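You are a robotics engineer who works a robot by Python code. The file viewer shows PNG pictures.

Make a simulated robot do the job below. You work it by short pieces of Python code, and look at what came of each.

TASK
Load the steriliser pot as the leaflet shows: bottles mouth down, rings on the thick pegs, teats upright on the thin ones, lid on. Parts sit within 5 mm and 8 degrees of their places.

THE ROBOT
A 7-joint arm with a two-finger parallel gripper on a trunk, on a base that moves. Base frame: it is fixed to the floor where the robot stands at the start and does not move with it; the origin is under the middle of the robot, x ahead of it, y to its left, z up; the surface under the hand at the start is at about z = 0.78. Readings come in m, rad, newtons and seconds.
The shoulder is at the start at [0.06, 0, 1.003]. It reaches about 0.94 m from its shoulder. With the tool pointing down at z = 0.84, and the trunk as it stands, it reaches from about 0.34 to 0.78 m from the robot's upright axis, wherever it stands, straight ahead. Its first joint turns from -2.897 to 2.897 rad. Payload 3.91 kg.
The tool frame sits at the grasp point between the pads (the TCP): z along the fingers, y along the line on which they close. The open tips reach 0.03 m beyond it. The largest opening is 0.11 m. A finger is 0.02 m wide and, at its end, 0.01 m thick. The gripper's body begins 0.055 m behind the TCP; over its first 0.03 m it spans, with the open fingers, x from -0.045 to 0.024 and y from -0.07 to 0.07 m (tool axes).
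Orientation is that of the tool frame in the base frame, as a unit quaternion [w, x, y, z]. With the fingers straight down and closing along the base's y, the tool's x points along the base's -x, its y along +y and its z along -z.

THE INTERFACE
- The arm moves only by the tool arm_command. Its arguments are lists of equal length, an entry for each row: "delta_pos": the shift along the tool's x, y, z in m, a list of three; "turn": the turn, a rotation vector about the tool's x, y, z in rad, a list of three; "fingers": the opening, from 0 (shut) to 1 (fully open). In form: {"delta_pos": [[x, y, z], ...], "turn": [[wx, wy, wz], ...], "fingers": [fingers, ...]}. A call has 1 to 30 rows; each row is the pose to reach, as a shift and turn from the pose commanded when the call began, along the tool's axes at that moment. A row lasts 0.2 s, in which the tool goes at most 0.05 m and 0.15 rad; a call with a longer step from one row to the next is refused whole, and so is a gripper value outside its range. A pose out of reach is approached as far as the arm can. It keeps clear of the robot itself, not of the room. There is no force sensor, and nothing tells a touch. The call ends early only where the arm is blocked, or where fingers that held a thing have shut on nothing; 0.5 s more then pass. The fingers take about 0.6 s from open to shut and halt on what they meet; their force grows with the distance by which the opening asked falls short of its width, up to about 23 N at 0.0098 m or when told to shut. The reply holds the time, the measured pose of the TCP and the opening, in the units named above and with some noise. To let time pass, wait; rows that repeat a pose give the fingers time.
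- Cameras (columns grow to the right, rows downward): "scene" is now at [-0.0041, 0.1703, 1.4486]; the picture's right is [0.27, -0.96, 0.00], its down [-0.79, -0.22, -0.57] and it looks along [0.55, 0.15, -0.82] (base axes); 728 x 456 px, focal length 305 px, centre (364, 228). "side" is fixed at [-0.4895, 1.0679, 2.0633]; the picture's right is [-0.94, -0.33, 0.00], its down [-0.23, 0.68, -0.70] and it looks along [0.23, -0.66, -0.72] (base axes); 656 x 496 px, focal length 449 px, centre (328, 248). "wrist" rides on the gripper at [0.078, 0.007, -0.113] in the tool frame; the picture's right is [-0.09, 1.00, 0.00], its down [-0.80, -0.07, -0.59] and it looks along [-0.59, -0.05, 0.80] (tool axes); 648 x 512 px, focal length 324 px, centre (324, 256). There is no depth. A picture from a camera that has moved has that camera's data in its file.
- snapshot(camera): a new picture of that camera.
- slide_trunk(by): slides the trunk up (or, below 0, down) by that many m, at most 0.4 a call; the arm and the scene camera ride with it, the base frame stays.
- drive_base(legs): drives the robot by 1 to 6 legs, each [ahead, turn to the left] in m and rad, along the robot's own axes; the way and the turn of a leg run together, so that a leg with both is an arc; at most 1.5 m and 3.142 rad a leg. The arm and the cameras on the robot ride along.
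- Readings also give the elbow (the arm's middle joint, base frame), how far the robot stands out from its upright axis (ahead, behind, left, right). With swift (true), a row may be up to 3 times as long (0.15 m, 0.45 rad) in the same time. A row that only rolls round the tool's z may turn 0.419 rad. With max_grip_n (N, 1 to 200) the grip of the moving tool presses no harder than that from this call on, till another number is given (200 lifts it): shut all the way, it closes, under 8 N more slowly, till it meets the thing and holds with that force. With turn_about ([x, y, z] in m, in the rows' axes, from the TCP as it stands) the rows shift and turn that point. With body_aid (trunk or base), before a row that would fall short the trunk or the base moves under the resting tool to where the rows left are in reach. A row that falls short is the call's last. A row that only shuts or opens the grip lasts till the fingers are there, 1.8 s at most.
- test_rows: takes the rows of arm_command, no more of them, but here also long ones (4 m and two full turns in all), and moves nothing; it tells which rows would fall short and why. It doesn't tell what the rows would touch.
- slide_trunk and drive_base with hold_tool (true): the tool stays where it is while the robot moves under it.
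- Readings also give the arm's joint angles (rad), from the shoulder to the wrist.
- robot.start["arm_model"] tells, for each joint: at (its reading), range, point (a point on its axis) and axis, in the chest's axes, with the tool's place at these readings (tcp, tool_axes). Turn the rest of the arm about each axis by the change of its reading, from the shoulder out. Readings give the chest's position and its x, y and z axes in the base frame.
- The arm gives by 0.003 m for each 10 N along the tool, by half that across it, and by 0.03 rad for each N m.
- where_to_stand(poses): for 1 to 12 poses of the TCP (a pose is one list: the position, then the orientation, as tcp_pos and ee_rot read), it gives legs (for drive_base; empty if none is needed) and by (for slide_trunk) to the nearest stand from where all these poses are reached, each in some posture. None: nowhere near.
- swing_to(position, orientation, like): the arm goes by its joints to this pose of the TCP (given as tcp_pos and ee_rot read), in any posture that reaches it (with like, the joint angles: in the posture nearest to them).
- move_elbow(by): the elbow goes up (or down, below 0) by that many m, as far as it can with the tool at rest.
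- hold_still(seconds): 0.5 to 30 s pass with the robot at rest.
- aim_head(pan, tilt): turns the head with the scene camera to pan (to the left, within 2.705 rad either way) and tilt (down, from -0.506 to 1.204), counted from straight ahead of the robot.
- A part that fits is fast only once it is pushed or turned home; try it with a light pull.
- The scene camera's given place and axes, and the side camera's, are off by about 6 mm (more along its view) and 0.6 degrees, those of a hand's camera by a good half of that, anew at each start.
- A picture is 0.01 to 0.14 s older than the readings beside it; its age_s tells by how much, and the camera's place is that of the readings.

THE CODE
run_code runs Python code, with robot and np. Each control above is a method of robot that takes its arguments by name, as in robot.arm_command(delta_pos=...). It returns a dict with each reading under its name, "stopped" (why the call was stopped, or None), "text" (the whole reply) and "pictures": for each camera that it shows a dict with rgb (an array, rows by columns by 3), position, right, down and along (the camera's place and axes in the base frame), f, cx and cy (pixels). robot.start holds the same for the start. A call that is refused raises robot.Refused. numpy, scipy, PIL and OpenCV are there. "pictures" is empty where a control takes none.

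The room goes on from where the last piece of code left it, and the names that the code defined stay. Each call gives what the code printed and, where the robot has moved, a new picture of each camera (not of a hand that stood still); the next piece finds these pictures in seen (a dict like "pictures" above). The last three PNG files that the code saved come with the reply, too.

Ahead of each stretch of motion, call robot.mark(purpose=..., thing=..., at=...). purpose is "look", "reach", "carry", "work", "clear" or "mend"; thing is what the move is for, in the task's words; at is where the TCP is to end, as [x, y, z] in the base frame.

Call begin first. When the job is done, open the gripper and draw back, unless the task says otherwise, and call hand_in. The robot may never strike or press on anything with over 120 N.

Request:
begin()

```text
The code runs in /workdir/runs/start0.
time: 0.0
tcp_pos: [0.253, 0.3254, 1.1483]
ee_rot: [0.0, 0.0, 1.0, 0.0]
width: 0.1102
joint angles: [-1.005, -0.028, 0.03, 1.794, 0.0, 1.375, 1.033]
elbow: [0.0729, 0.0246, 1.3831]
trunk travel left (down, up): [-0.448, 0.162]
robot x, y, heading: [-0.0017, 0.0032, 0.005]
stands out: [0.306, 0.25, 0.395, 0.258]
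chest position: [-0.0001, 0.0015, 1.0024]
chest axes: [[1.0, 0.0, 0.0], [0.0, 1.0, -0.0002], [0.0, 0.0002, 1.0]]
head pan, tilt: [0.271, 0.965]
at 0 s; pictures: scene, wrist, side
```

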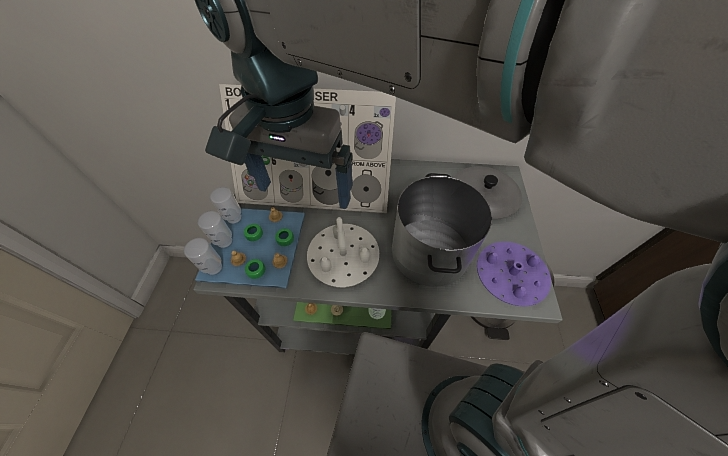

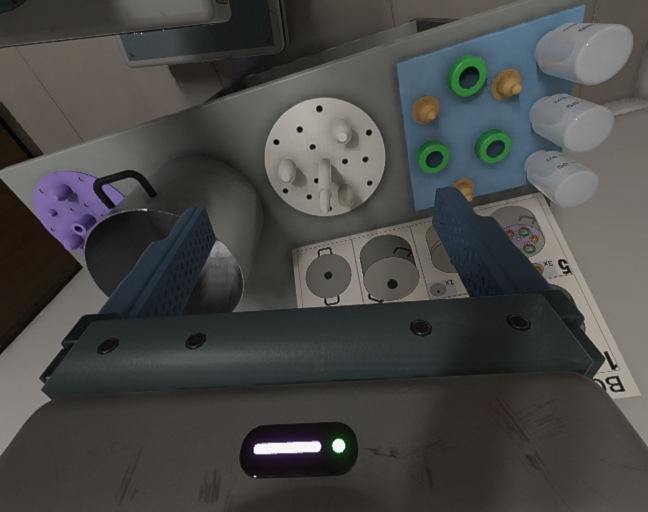

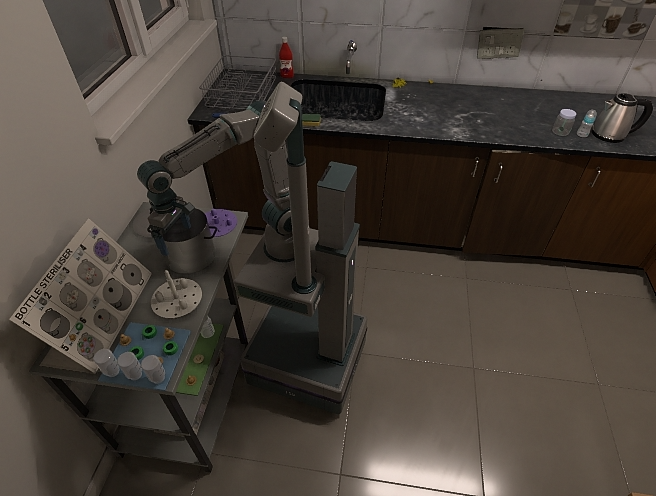

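```python
from PIL import Image
import cv2, json
S=robot.start
print(S.keys())
print(S['text'])
print(S['arm_model'])
for k,p in S['pictures'].items():
    print(k,{a:(b if a!='rgb' else b.shape) for a,b in p.items()})
def crop(p,box,s,name):
    im=Image.fromarray(p['rgb'] if isinstance(p,dict) else p).crop(box)
    im=im.resize((int(im.width*s),int(im.height*s)),Image.LANCZOS); im.save(name)
P=S['pictures']
crop(P['side'],(0,200,260,420),5,'a.png')
crop(P['scene'],(170,70,570,340),3.5,'b.png')
crop(P['wrist'],(0,0,648,420),2.2,'c.png')
```

```text
dict_keys(['stopped', 'text', 'time', 'tcp_pos', 'ee_rot', 'width', 'joint angles', 'elbow', 'trunk travel left (down, up)', 'robot x, y, heading', 'stands out', 'chest position', 'chest axes', 'head pan, tilt', 'pictures', 'arm_model'])
time: 0.0
tcp_pos: [0.253, 0.3254, 1.1483]
ee_rot: [0.0, 0.0, 1.0, 0.0]
width: 0.1102
joint angles: [-1.005, -0.028, 0.03, 1.794, 0.0, 1.375, 1.033]
elbow: [0.0729, 0.0246, 1.3831]
trunk travel left (down, up): [-0.448, 0.162]
robot x, y, heading: [-0.0017, 0.0032, 0.005]
stands out: [0.306, 0.25, 0.395, 0.258]
chest position: [-0.0001, 0.0015, 1.0024]
chest axes: [[1.0, 0.0, 0.0], [0.0, 1.0, -0.0002], [0.0, 0.0002, 1.0]]
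head pan, tilt: [0.271, 0.965]
{'at': [-1.00479, -0.02793, 0.02897, 1.79402, 0.00087, 1.37549, 1.03358], 'range': [[-2.86234, 2.86234], [-1.46608, 2.05949], [-2.56563, 2.56563], [0.03491, 2.56563], [-2.86234, 2.86234], [-2.00713, 2.00713], [-3.00197, 3.00197]], 'point': [[0.06, -0.0001, -0.1599], [0.06, -0.0002, 0.0001], [0.0583, -0.0029, 0.114], [0.0736, 0.0233, 0.381], [0.1336, 0.124, 0.3963], [0.2531, 0.3246, 0.3502], [0.2531, 0.3246, 0.2802]], 'axis': [[0.0, 0.0002, -1.0], [-0.8441, 0.5362, 0.0001], [-0.015, -0.0238, 0.9996], [-0.8592, 0.5116, -0.0007], [0.502, 0.8428, -0.1939], [-0.8591, 0.5117, 0.0001], [0.0, 0.0002, -1.0]], 'slides': [False, False, False, False, False, False, False], 'tcp': [0.2531, 0.3246, 0.1452], 'tool_axes': [[-1.0, 0.0, 0.0], [0.0, 1.0, 0.0002], [0.0, 0.0002, -1.0]]}
scene {'position': array([-0.0041,  0.1703,  1.4486]), 'right': array([ 2.669e-01, -9.637e-01,  2.000e-04]), 'down': array([-0.792 , -0.2194, -0.5697]), 'along': array([ 0.549 ,  0.1519, -0.8219]), 'f': 305.2, 'cx': 364.0, 'cy': 228.0, 'age_s': 0.036, 'rgb': (456, 728, 3)}
wrist {'position': array([0.1752, 0.3342, 1.2616]), 'right': array([0.0904, 0.9959, 0.0021]), 'down': array([ 0.8011, -0.0739,  0.5939]), 'along': array([ 0.5917, -0.052 , -0.8045]), 'f': 323.6, 'cx': 324.0, 'cy': 256.0, 'age_s': 0.037, 'rgb': (512, 648, 3)}
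side {'position': array([-0.4895,  1.0679,  2.0633]), 'right': array([-0.9449, -0.3274,  0.    ]), 'down': array([-0.2343,  0.6761, -0.6985]), 'along': array([ 0.2287, -0.66  , -0.7156]), 'f': 449.2, 'cx': 328.0, 'cy': 248.0, 'age_s': 0.06, 'rgb': (496, 656, 3)}
at 0 s; pictures: a.png, b.png, c.png
```

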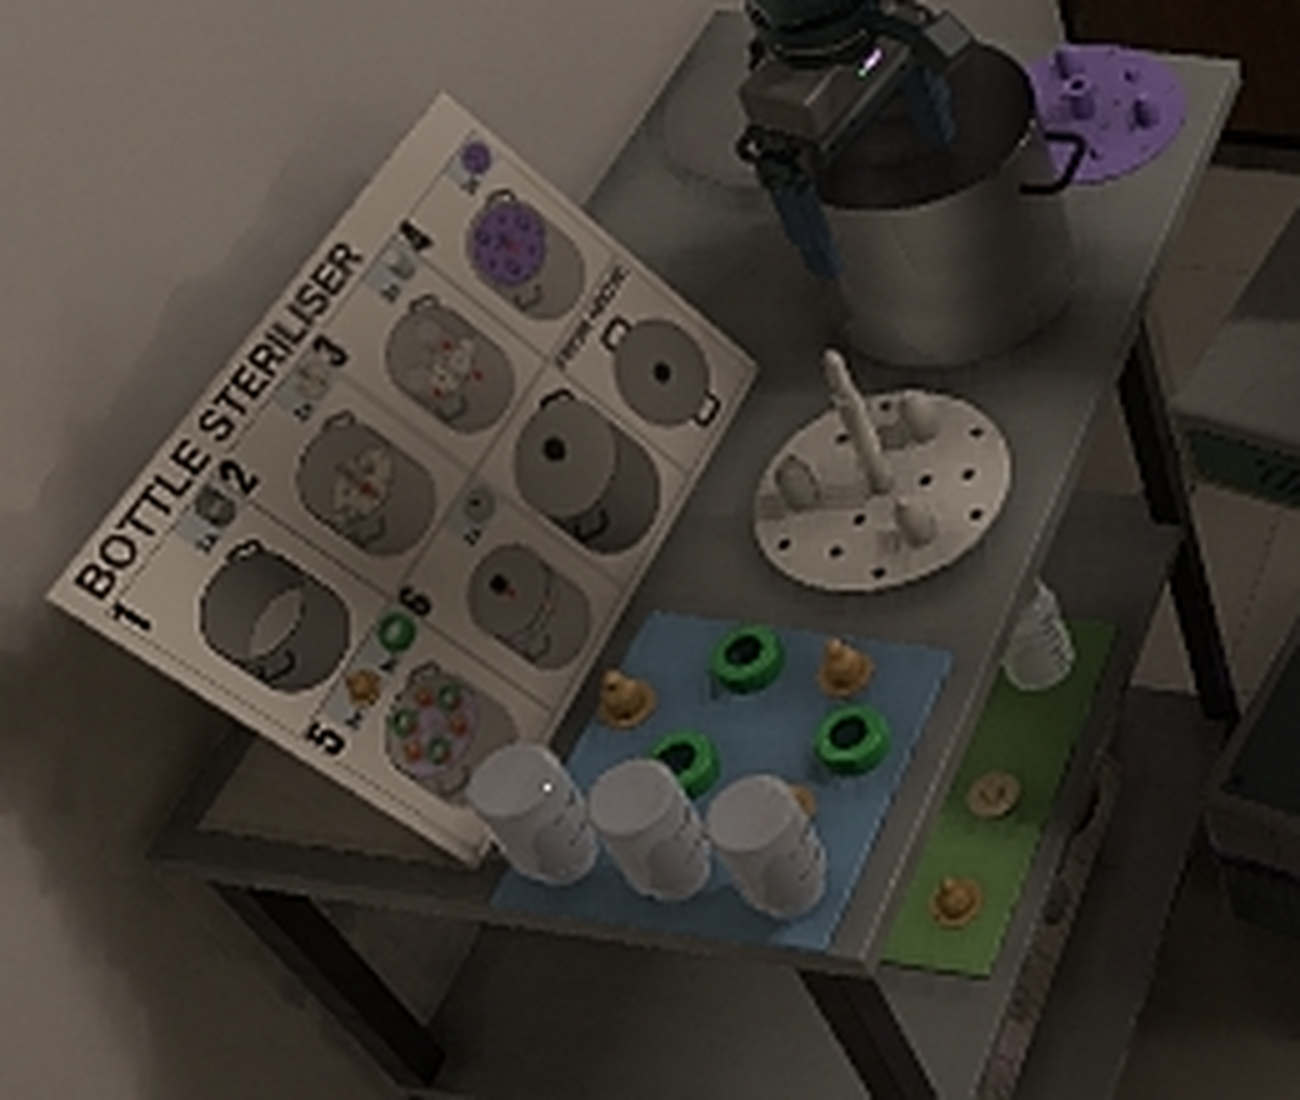

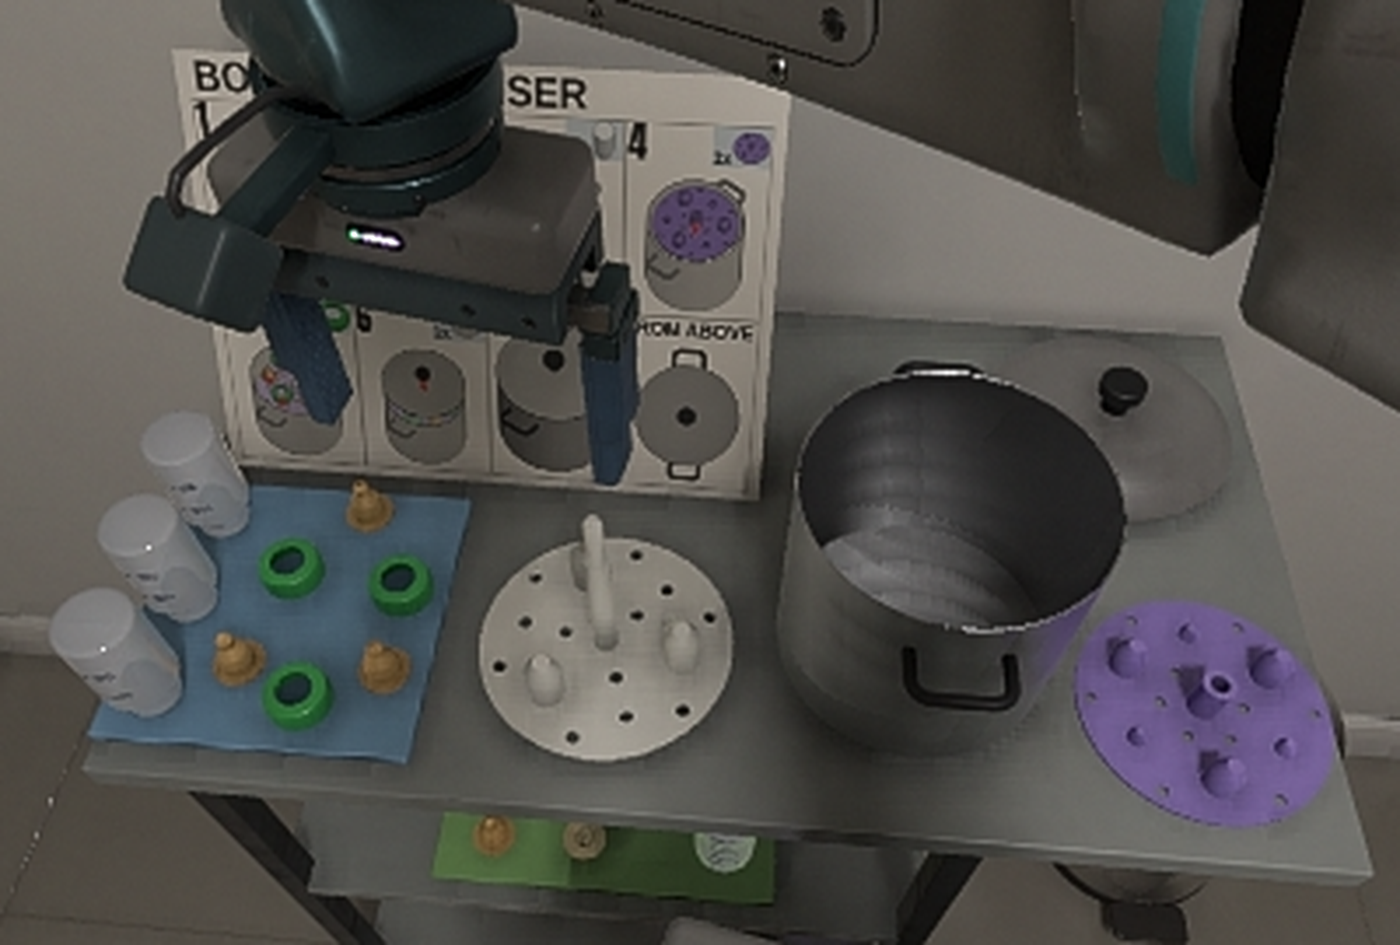

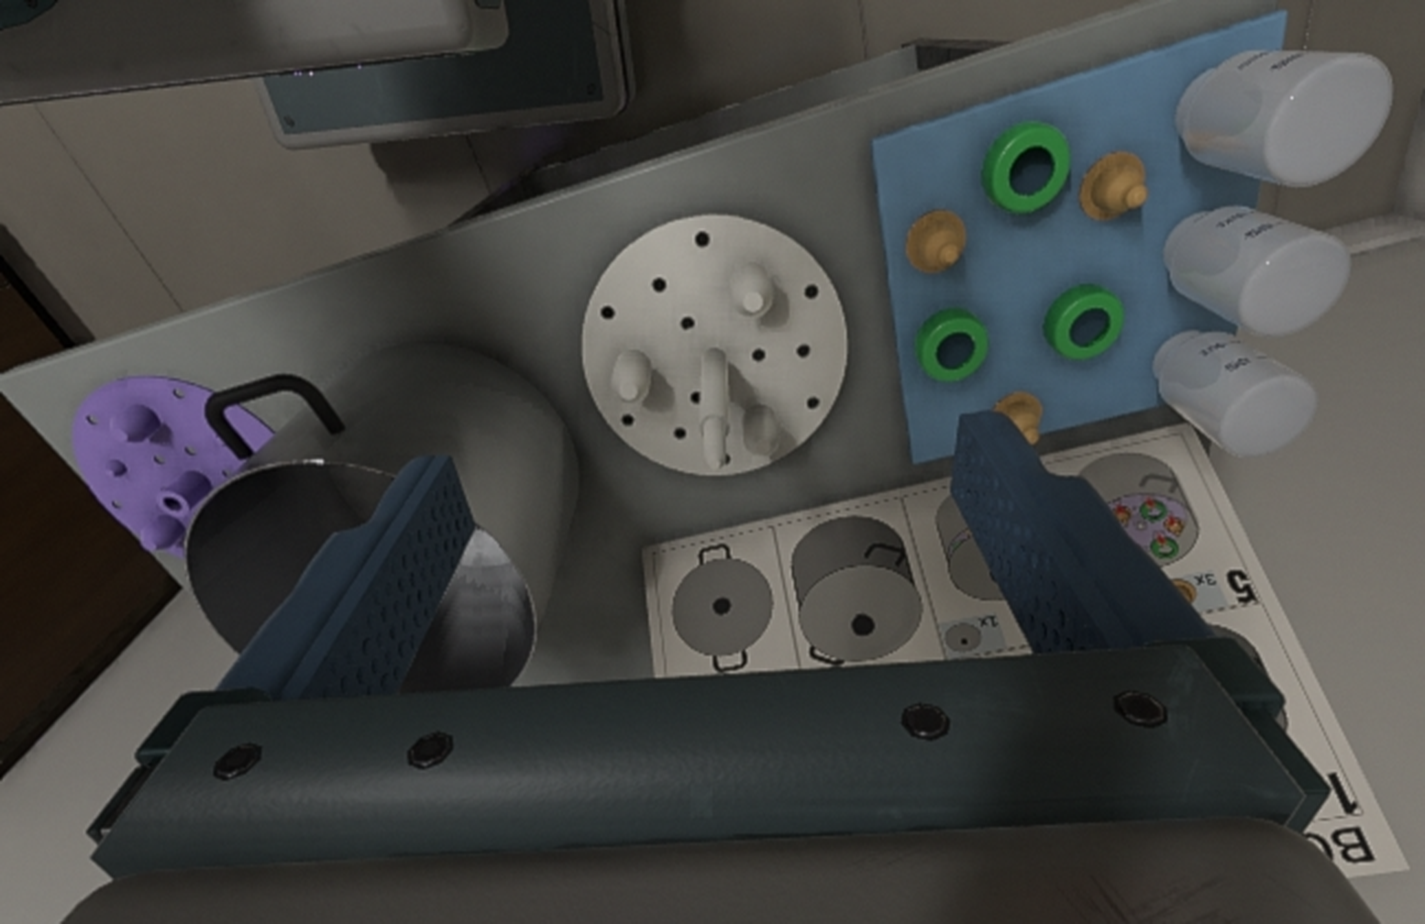

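```python
def snap(cam,n=1):
    ps=[robot.snapshot(camera=cam)['pictures'][cam] for i in range(n)]
    p=dict(ps[0]); p['rgb']=np.mean([q['rgb'].astype(float) for q in ps],0).round().astype(np.uint8)
    for k in ('position','right','down','along'): p[k]=np.mean([q[k] for q in ps],0)
    return p
A={c:snap(c,4) for c in ('scene','side','wrist')}
def ray(p,u,v):
    d=np.array(p['along'])+np.array(p['right'])*(u-p['cx'])/p['f']+np.array(p['down'])*(v-p['cy'])/p['f']
    return np.array(p['position']),d/np.linalg.norm(d)
def onz(p,u,v,z):
    o,d=ray(p,u,v); return o+d*(z-o[2])/d[2]
def proj(p,X):
    d=np.asarray(X)-p['position']
    z=d@p['along']
    return np.stack([p['cx']+p['f']*(d@p['right'])/z,p['cy']+p['f']*(d@p['down'])/z],-1)
def tri(obs):
    M=np.zeros((3,3));b=np.zeros(3)
    for p,u,v in obs:
        o,d=ray(p,u,v);Q=np.eye(3)-np.outer(d,d);M+=Q;b+=Q@o
    X=np.linalg.solve(M,b)
    return X,[np.round(proj(p,X)-[u,v],1) for p,u,v in obs]
src=np.float32([[48/5,200+597/5],[443/5,200+92/5],[758/5,200+370/5],[478/5,200+865/5]])
dst=np.float32([[0,0],[1400,0],[1400,1000],[0,1000]])
H=cv2.getPerspectiveTransform(src-0.5,dst)
w=cv2.warpPerspective(A['side']['rgb'],H,(1400,1000),flags=cv2.INTER_CUBIC)
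Image.fromarray(np.clip(w*1.8,0,255).astype(np.uint8)).save('a.png')
crop(A['scene'],(180,170,390,310),7,'b.png')
crop(A['scene'],(380,160,570,320),7,'c.png')
```

```text
at 0 s; pictures: a.png, b.png, c.png
```

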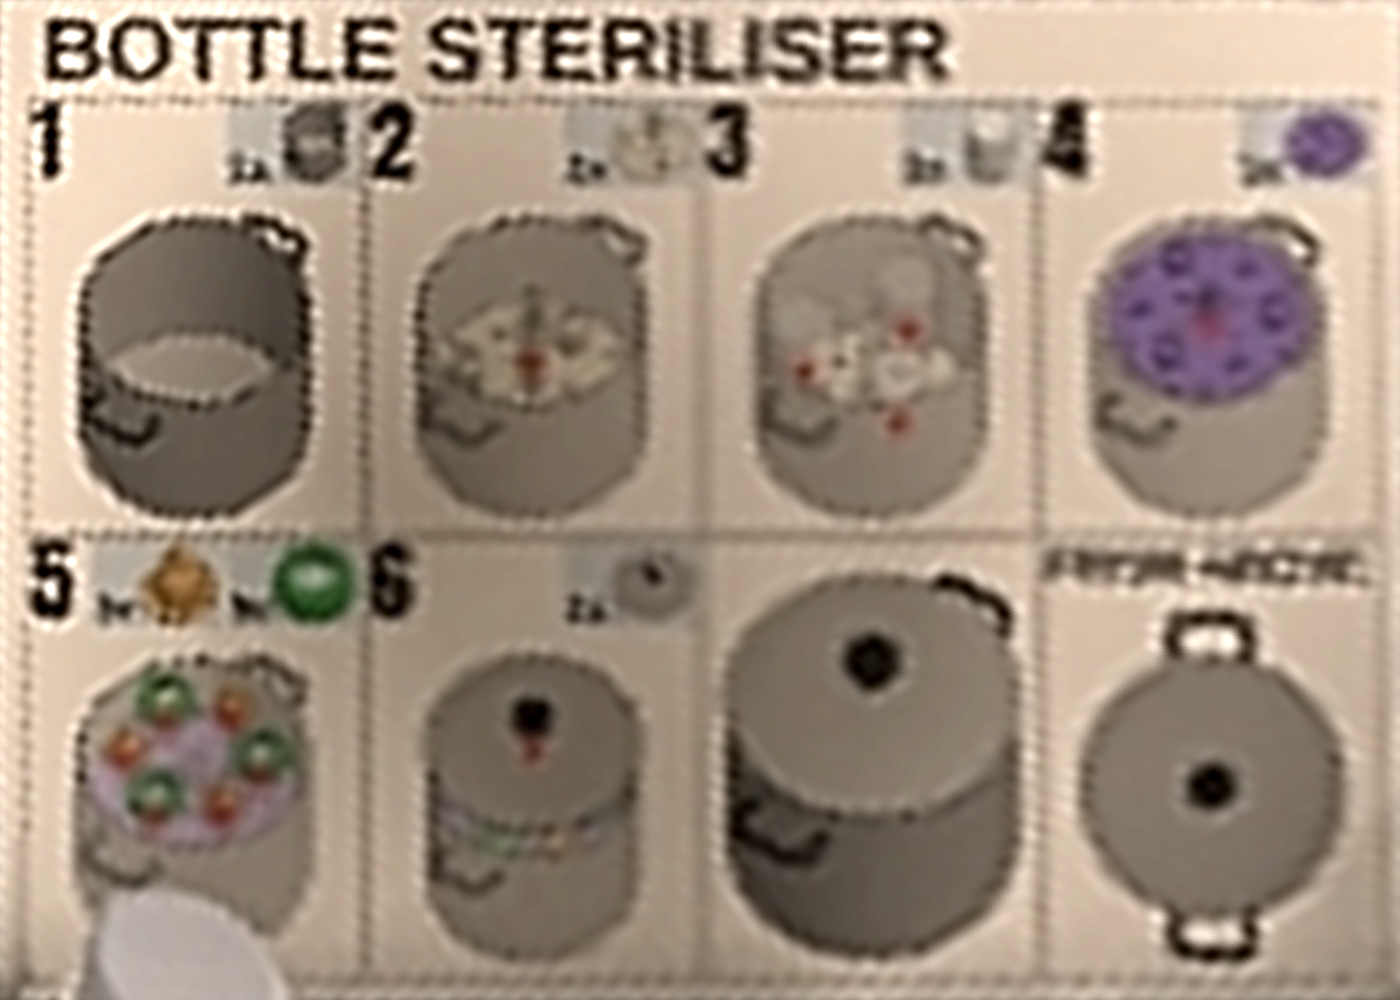

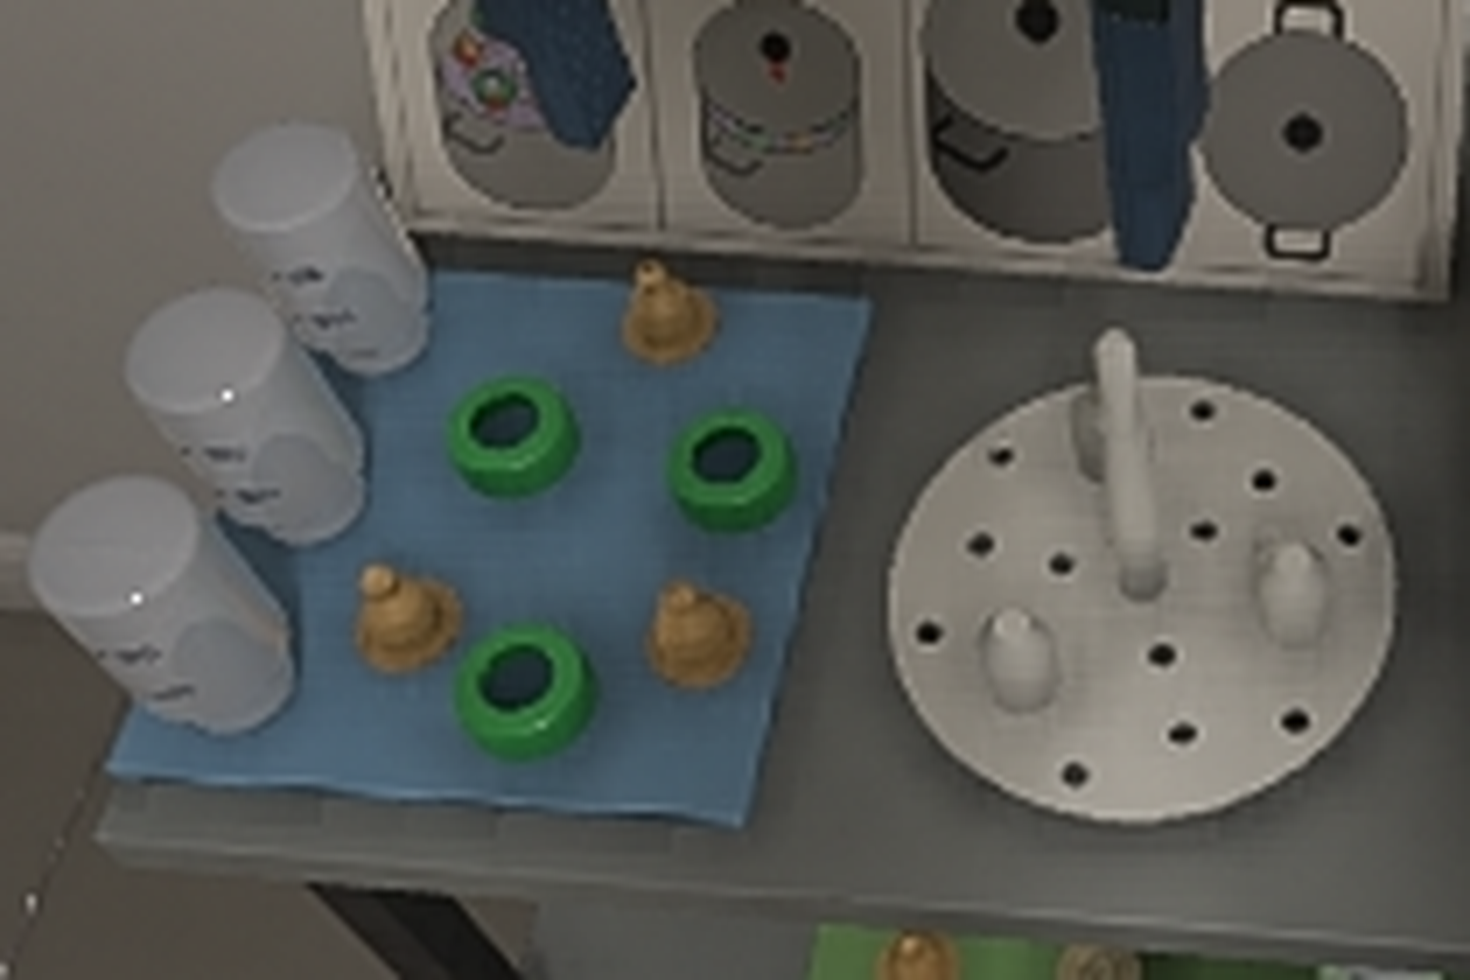

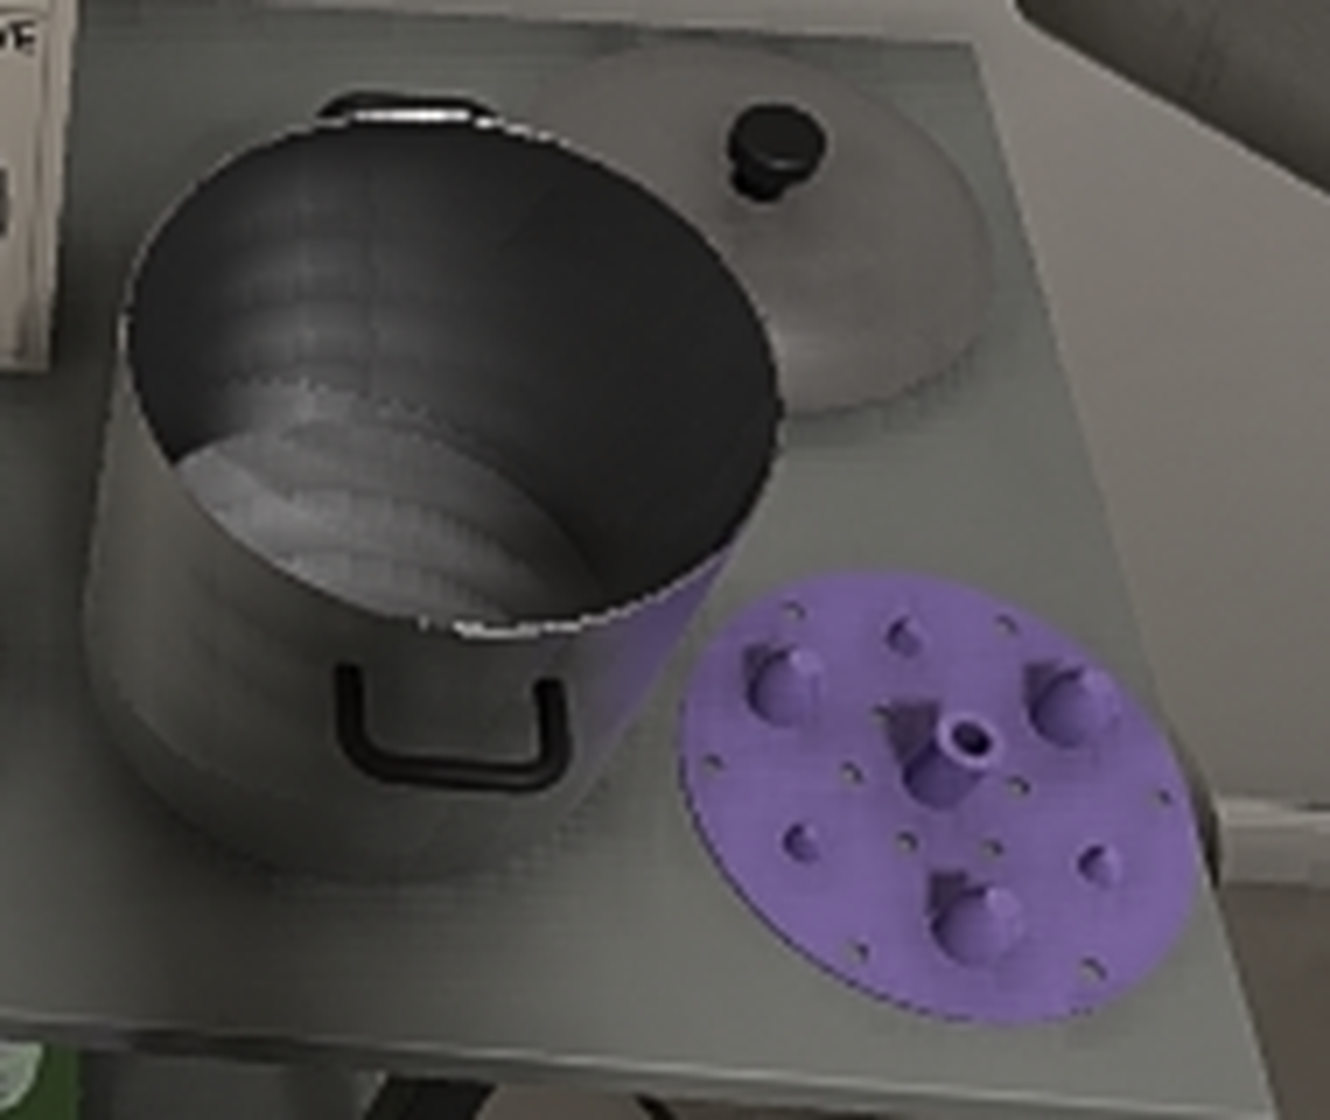

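```python
from PIL import ImageDraw
def view(p,box,s,name,gain=1.0,pts=None,lines=None,step=10,gamma=1.0):
    a=p['rgb'].astype(float)/255
    a=np.clip((a**gamma)*gain,0,1)
    im=Image.fromarray((a*255).astype(np.uint8)).crop(box)
    im=im.resize((int(im.width*s),int(im.height*s)),Image.BICUBIC)
    d=ImageDraw.Draw(im)
    for u in range((box[0]//step+1)*step,box[2],step):
        x=(u-box[0])*s; d.line([x,0,x,8],fill='yellow'); d.text((x+2,8),str(u),fill='yellow')
    for v in range((box[1]//step+1)*step,box[3],step):
        y=(v-box[1])*s; d.line([0,y,8,y],fill='yellow'); d.text((10,y-5),str(v),fill='yellow')
    if pts is not None:
        for u,v in pts:
            x=(u-box[0])*s;y=(v-box[1])*s
            d.line([x-5,y,x+5,y],fill='red');d.line([x,y-5,x,y+5],fill='red')
    if lines is not None:
        cols=['red','cyan','yellow','lime','magenta','orange']
        for i,L in enumerate(lines):
            L=(np.asarray(L)-[box[0],box[1]])*s
            d.line([tuple(q) for q in L],fill=cols[i%6])
    im.save(name)
view(A['wrist'],(250,80,400,230),8,'a.png',1.3)
view(A['wrist'],(390,0,648,220),5,'b.png',1.3)
view(A['side'],(80,195,260,400),6,'c.png',1.7)
```

```text
at 0 s; pictures: a.png, b.png, c.png
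```

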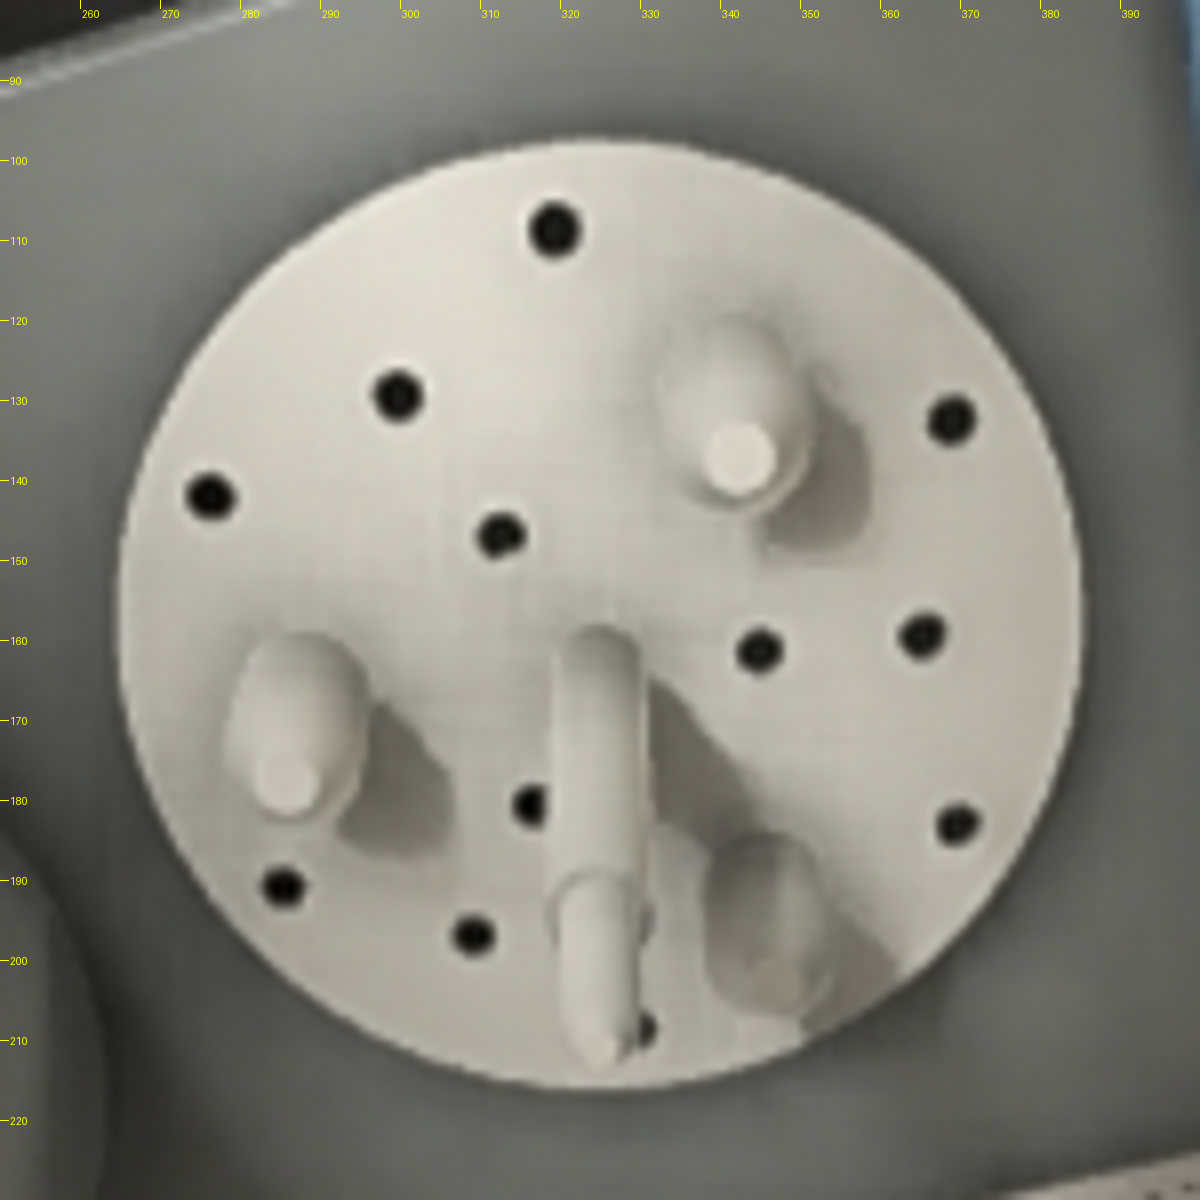

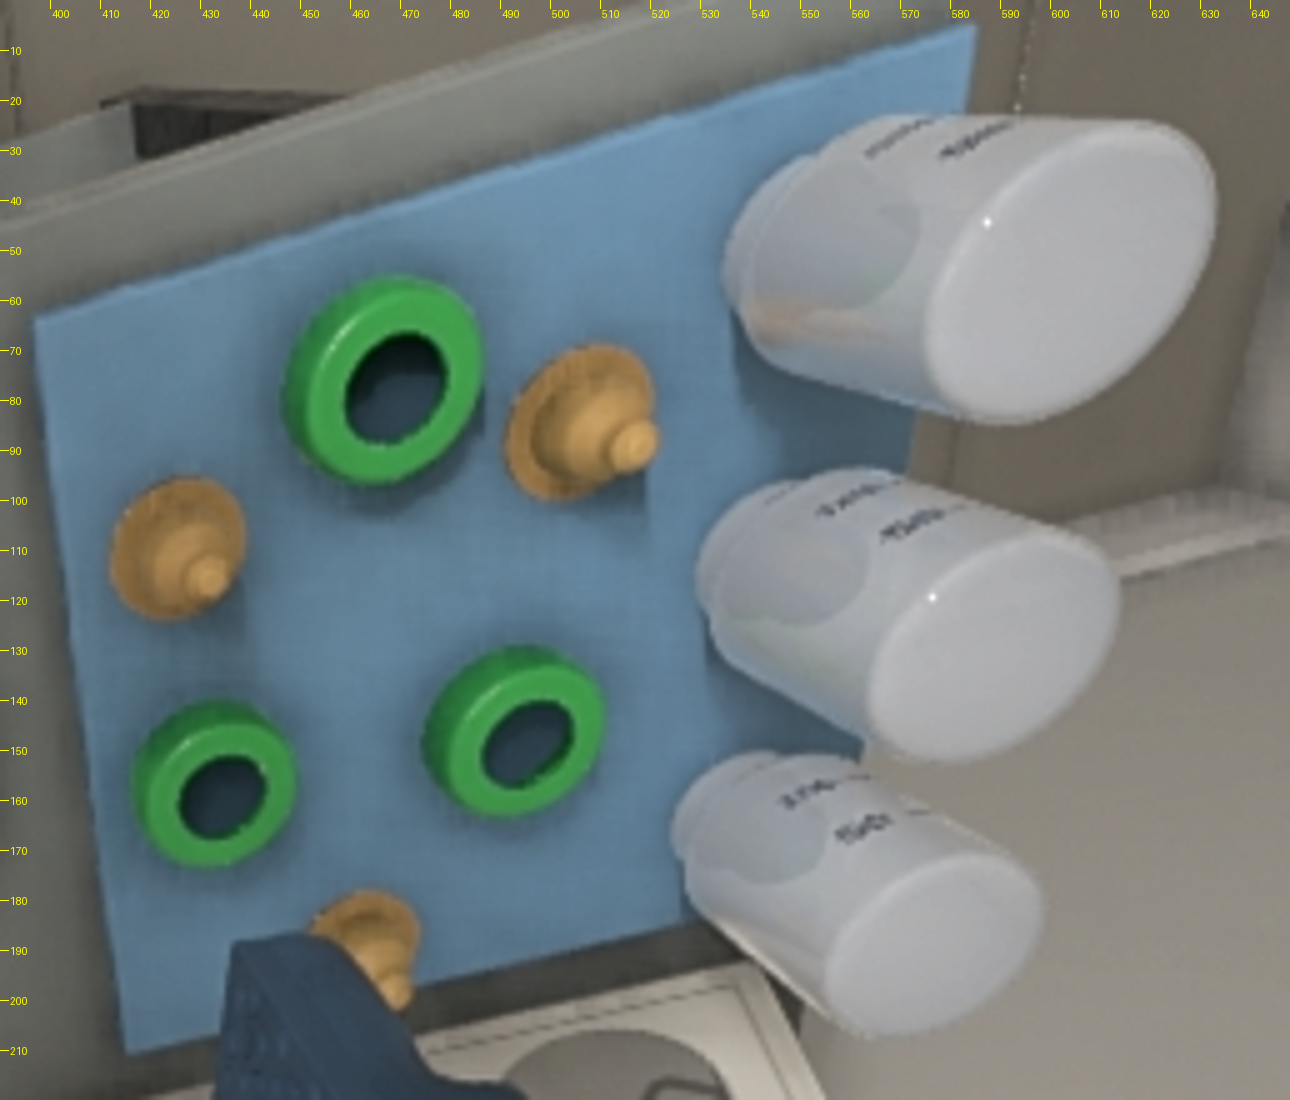

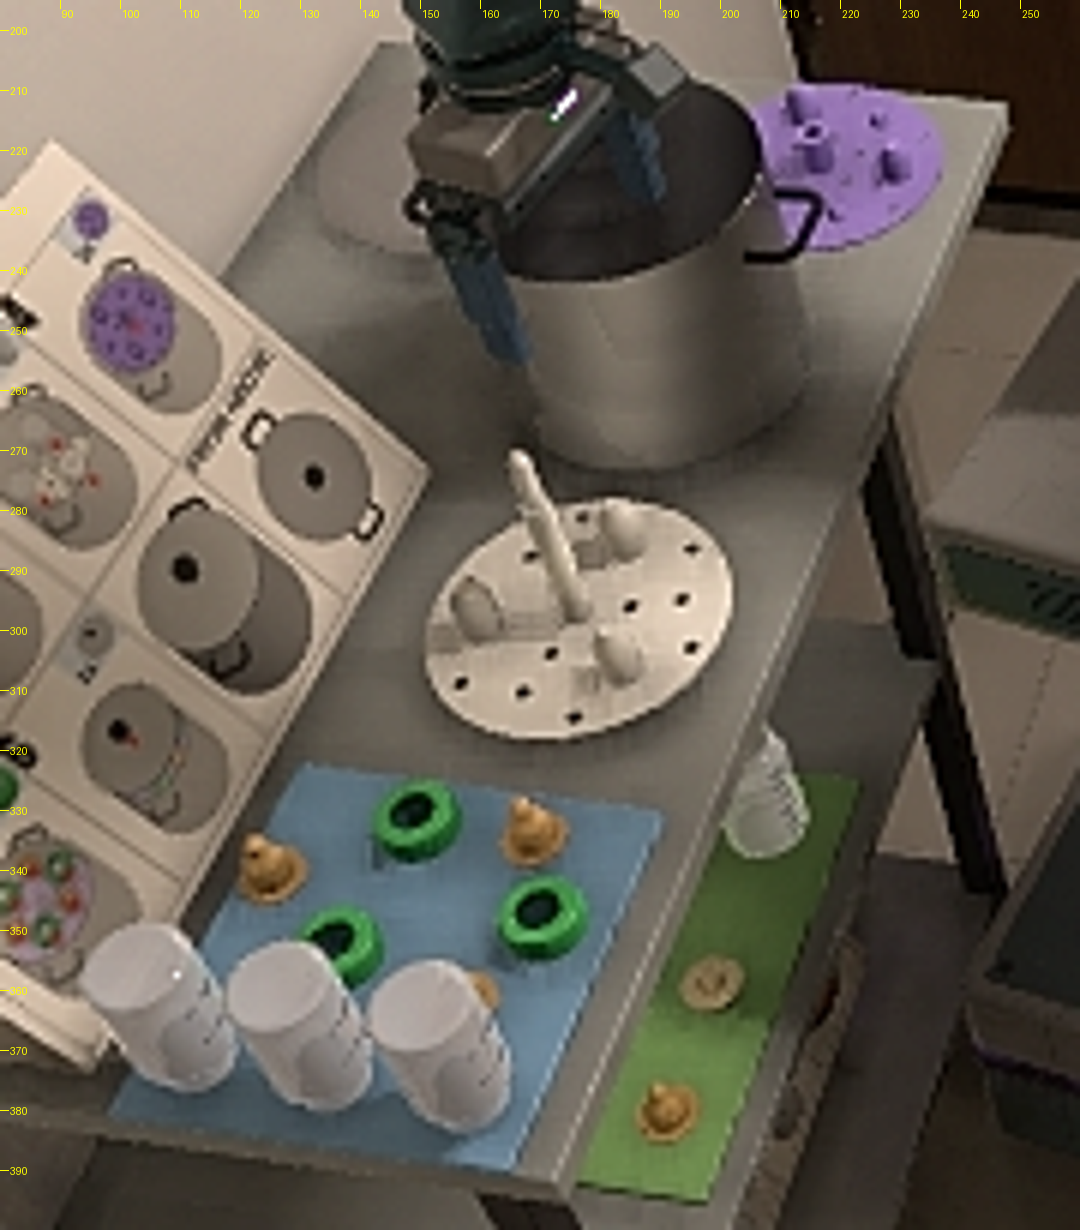

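```python
from scipy.optimize import least_squares
from scipy.spatial.transform import Rotation as Rot
sc=lambda x,y:(180+x/7,170+y/7); wa=lambda x,y:(250+x/8,80+y/8); wb=lambda x,y:(390+x/5,y/5); sd=lambda x,y:(80+x/6,195+y/6)
sc2=lambda x,y:(380+x/7,160+y/7)
O={
'h1':dict(scene=sc(1075,775),wrist=wa(554,229),side=sd(692,648)),
'h2':dict(scene=sc(1183,733),wrist=wa(398,396),side=sd(682,600)),
'h3':dict(scene=sc(1296,721),wrist=wa(211,497),side=sd(692,549)),
'h4':dict(scene=sc(1161,654),wrist=wa(501,535),side=sd(630,606)),
'h5':dict(scene=sc(929,632),wrist=wa(951,420),side=sd(575,717)),
'h6':dict(scene=sc(981,544),wrist=wa(922,636),side=sd(523,692)),
'h7':dict(scene=sc(1061,564),wrist=wa(760,651),side=sd(551,653)),
'h8':dict(scene=sc(1001,456),wrist=wa(957,825),side=sd(461,683)),
'h9':dict(scene=sc(1349,535),wrist=wa(284,887),side=sd(583,517)),
'h10':dict(scene=sc(1264,480),wrist=wa(473,935)),
'tip':dict(scene=sc(1114,337),wrist=wa(603,1052),side=sd(518,455)),
'peg1':dict(scene=sc(1013,623),wrist=wa(740,457),side=sd(607,636)),
'peg2':dict(scene=sc(1296,558),wrist=wa(287,785),side=sd(612,508)),
'm1':dict(scene=sc(870,298),wrist=wb(126,1053),side=sd(305,763)),
'm2':dict(scene=sc(745,826),wrist=wb(33,318),side=sd(663,815)),
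'm3':dict(scene=sc(107,770),wrist=wb(977,25),side=sd(512,1167)),
'R1':dict(scene=sc(517,677),wrist=wb(396,389),side=sd(538,909)),
'R2':dict(scene=sc(726,455),wrist=wb(223,797),side=sd(412,812)),
'R3':dict(scene=sc(503,419),wrist=wb(528,744),side=sd(332,940)),
'B1':dict(scene=sc(116,546),wrist=wb(1072,272),side=sd(420,1004)),
'B2':dict(scene=sc(206,351),wrist=wb(995,645),side=sd(278,986)),
'B3':dict(scene=sc(286,178),wrist=wb(933,943),side=sd(134,968)),
'T1':dict(scene=sc(682,596),wrist=wb(208,581),side=sd(523,805)),
'T2':dict(scene=sc(378,580),wrist=wb(635,443)),
'T3':dict(scene=sc(650,270),wrist=wb(397,992),side=sd(254,843)),
'hub':dict(scene=sc2(969,740),wrist=(171/2.2,502/2.2),side=sd(813,132)),
'tc':dict(scene=(170+1372/3.5,70+873/3.5),side=sd(1007,103)),
'tc2':dict(scene=sc2(972,45),side=sd(381,42)),
}
for k,o in O.items():
    X,r=tri([(A[c],*uv) for c,uv in o.items()]); print(k,X.round(4),r)
def adj(p,d):
    q=dict(p);R=Rot.from_rotvec(d[3:6]).as_matrix()
    q['position']=p['position']+d[:3]
    for k in ('right','down','along'): q[k]=R@p[k]
    return q
cams=['scene','side','wrist'];keys=list(O)
sig={'scene':[.005]*3+[.008]*3,'side':[.005]*3+[.008]*3,'wrist':[.003]*3+[.004]*3}
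def res(x):
    r=[];C={c:adj(A[c],x[6*i:6*i+6]) for i,c in enumerate(cams)}
    for i,c in enumerate(cams): r+=list(x[6*i:6*i+6]/sig[c])
    for j,k in enumerate(keys):
        X=x[18+3*j:21+3*j]
        for c,uv in O[k].items(): r+=list((proj(C[c],X)-uv)/(0.25 if k[0]=='h' else 0.6))
    return np.array(r)
x0=np.r_[np.zeros(18),np.concatenate([tri([(A[c],*uv) for c,uv in O[k].items()])[0] for k in keys])]
s=least_squares(res,x0,loss='soft_l1');print(s.cost,s.x[:18].reshape(3,6).round(4))
C0={c:adj(A[c],s.x[6*i:6*i+6]) for i,c in enumerate(cams)}
for k,o in O.items():
    X,r=tri([(C0[c],*uv) for c,uv in o.items()]); print(k,X.round(4),r)
```

```text
h1 [0.2658 0.3171 0.807 ] [array([ 0. , -0.4]), array([-2.8, -3.7]), array([-1.4,  0.3])]
h2 [0.2897 0.2879 0.8068] [array([-0.1, -0.5]), array([-3. , -3.3]), array([-1.4,  0.3])]
h3 [0.3033 0.2531 0.8081] [array([-0.2, -0.5]), array([-3.4, -3. ]), array([-1.3,  0.4])]
h4 [0.314  0.3032 0.8101] [array([-0.2, -0.4]), array([-2.6, -2.8]), array([-1.2,  0.2])]
h5 [0.3018 0.3817 0.8088] [array([-0.1, -0.4]), array([-2. , -3.2]), array([-1.2,  0.1])]
h6 [0.3386 0.3765 0.8099] [array([-0.1, -0.4]), array([-1.7, -2.8]), array([-1.1, -0. ])]
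h7 [0.3388 0.3473 0.8097] [array([-0.2, -0.5]), array([-2.1, -2.7]), array([-1.1,  0.1])]
h8 [0.3752 0.3825 0.8102] [array([-0.2, -0.5]), array([-1.6, -2.4]), array([-0.9, -0.1])]
h9 [0.3754 0.2546 0.8121] [array([-0.5, -0.6]), array([-3. , -2.1]), array([-1. ,  0.3])]
h10 [0.4015 0.2912 0.7917] [array([ 0.2, -0.2]), array([ 0.1, -0.4])]
tip [0.338  0.3182 0.953 ] [array([-0.5, -0.5]), array([-3.1, -3.9]), array([-1.3, -0.1])]
peg1 [0.2952 0.3452 0.8422] [array([-0.,  0.]), array([-1.9, -3.1]), array([-1.4, -0. ])]
peg2 [0.3417 0.2642 0.845 ] [array([-0.4, -0.2]), array([-3. , -2.7]), array([-1.3,  0.2])]
m1 [0.4303 0.4554 0.8061] [array([-0.2,  0.1]), array([-0.8, -2.2]), array([-1.2, -0.5])]
m2 [0.2251 0.4177 0.7971] [array([ 0.1, -0.9]), array([-2.3, -4. ]), array([-1.1,  0.3])]
m3 [0.1856 0.6265 0.8008] [array([ 0.4, -0.7]), array([-0.9, -5.8]), array([-1.6,  0.1])]
R1 [0.245  0.5021 0.8198] [array([ 0.3, -0.5]), array([-1.3, -4.3]), array([-1.3,  0. ])]
R2 [0.3431 0.4716 0.8212] [array([-0. , -0.4]), array([-1.1, -2.9]), array([-1.1, -0.2])]
R3 [0.3357 0.5533 0.8214] [array([ 0.3, -0.2]), array([-0.2, -3. ]), array([-1.1, -0.3])]
B1 [0.2243 0.6003 0.8944] [array([ 0.5, -0.9]), array([-0.5, -5.1]), array([-1.,  0.])]
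B2 [0.2959 0.6138 0.894 ] [array([ 0.4, -0.5]), array([-0.1, -3.6]), array([-0.9, -0.2])]
B3 [0.3687 0.6279 0.8931] [array([ 0.5, -0.5]), array([ 0.3, -2.6]), array([-0.6, -0.2])]
T1 [0.2804 0.456  0.8357] [array([-0. , -0.6]), array([-2.1, -4.5]), array([-1.5, -0. ])]
T2 [0.2695 0.5715 0.8081] [array([0.2, 0. ]), array([ 0.3, -0.1])]
T3 [0.4001 0.5232 0.8378] [array([-0.1, -0. ]), array([-0.6, -2. ]), array([-0.9, -0.3])]
hub [ 0.4072 -0.0857  0.8217] [array([0.5, 0.3]), array([-4.8, -0.2]), array([-1.2,  1.3])]
tc [ 0.3042 -0.1769  0.8102] [array([0.4, 1.7]), array([-0.8, -0.2])]
tc2 [ 0.7654 -0.0966  0.8032] [array([-0.2,  0.3]), array([-0.1, -0.2])]
9.308616195647701 [[ 0.0045 -0.0024 -0.0008  0.0052  0.0033 -0.0013]
 [ 0.0006  0.0017 -0.0006  0.0062 -0.003   0.0005]
 [-0.0016  0.0002  0.0005 -0.0017 -0.0004  0.0006]]
h1 [0.2714 0.3195 0.7962] [array([0.1, 0. ]), array([ 0.1, -0.1]), array([-0., -0.])]
h2 [0.296  0.2897 0.7953] [array([ 0.1, -0. ]), array([ 0. , -0.1]), array([-0.,  0.])]
h3 [0.3099 0.2543 0.7962] [array([ 0. , -0.1]), array([-0.1, -0.1]), array([0., 0.])]
h4 [0.321  0.3052 0.7979] [array([0., 0.]), array([0.1, 0.1]), array([ 0., -0.])]
h5 [0.3083 0.3852 0.7975] [array([-0.,  0.]), array([-0.,  0.]), array([-0.,  0.])]
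h6 [0.3462 0.3798 0.7978] [array([0. , 0.1]), array([0.1, 0. ]), array([-0., -0.])]
h7 [0.3465 0.3501 0.7972] [array([ 0. , -0.1]), array([0.1, 0. ]), array([0.1, 0. ])]
h8 [0.3838 0.3858 0.7975] [array([ 0. , -0.1]), array([ 0., -0.]), array([0., 0.])]
h9 [0.3845 0.2553 0.7982] [array([-0. , -0.2]), array([-0.2, -0.1]), array([0.1, 0.1])]
h10 [0.3989 0.2907 0.7967] [array([-0. ,  0.1]), array([-0. ,  0.1])]
tip [0.347  0.3198 0.9409] [array([-0.1,  0.2]), array([-0.5, -1.1]), array([-0.5, -0.2])]
peg1 [0.3017 0.3479 0.8309] [array([0.1, 0.5]), array([0.5, 0.3]), array([-0.2, -0.2])]
peg2 [0.3498 0.2651 0.8322] [array([0. , 0.3]), array([ 0. , -0.1]), array([-0.2, -0.1])]
m1 [0.4398 0.46   0.7938] [array([0. , 0.5]), array([ 0.1, -0.2]), array([-0.4, -0.2])]
m2 [0.2296 0.4218 0.7879] [array([-0.1, -0.4]), array([-0.1,  0.3]), array([0.3, 0.1])]
m3 [0.1891 0.6328 0.7941] [array([ 0. , -0.1]), array([-0.2, -0.6]), array([-0.2,  0. ])]
R1 [0.2498 0.5073 0.8111] [array([0., 0.]), array([-0. , -0.1]), array([-0., -0.])]
R2 [0.3502 0.4765 0.8105] [array([-0. ,  0.1]), array([-0. ,  0.1]), array([-0.1, -0. ])]
R3 [0.3422 0.5593 0.8121] [array([0.1, 0.3]), array([0.4, 0.1]), array([-0.1, -0.1])]
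B1 [0.2284 0.6064 0.888 ] [array([-0.2, -0.2]), array([-0.6,  0.5]), array([0.2, 0. ])]
B2 [0.3012 0.6203 0.887 ] [array([-0.2,  0.1]), array([-0.3,  0.5]), array([0.1, 0. ])]
B3 [0.3753 0.6347 0.8857] [array([-0.,  0.]), array([-0. ,  0.5]), array([0.2, 0.1])]
T1 [0.2861 0.4607 0.8259] [array([-0.2, -0. ]), array([-0.7, -0.7]), array([-0.3, -0. ])]
T2 [0.2641 0.5605 0.8275] [array([-0.,  0.]), array([-0.1,  0.1])]
T3 [0.4082 0.5289 0.8275] [array([-0.1,  0.4]), array([-0.1,  0.4]), array([-0.1, -0.1])]
hub [ 0.4109 -0.0848  0.8164] [array([-0.1,  0. ]), array([0.1, 0.2]), array([0.1, 0. ])]
tc [ 0.3207 -0.1893  0.7817] [array([0.1, 0.4]), array([-0.2, -0. ])]
tc2 [ 0.7896 -0.1042  0.7797] [array([-0.1,  0.3]), array([-0.1, -0.1])]
at 0 s; pictures: none, as the robot has not moved
```

```python
view(A['wrist'],(20,140,280,330),5,'a.png',1.7)
view(A['scene'],(380,160,510,300),9,'b.png',1.7)
view(A['side'],(120,150,260,290),8,'c.png',1.9)
```

```text
at 0 s; pictures: a.png, b.png, c.png
```

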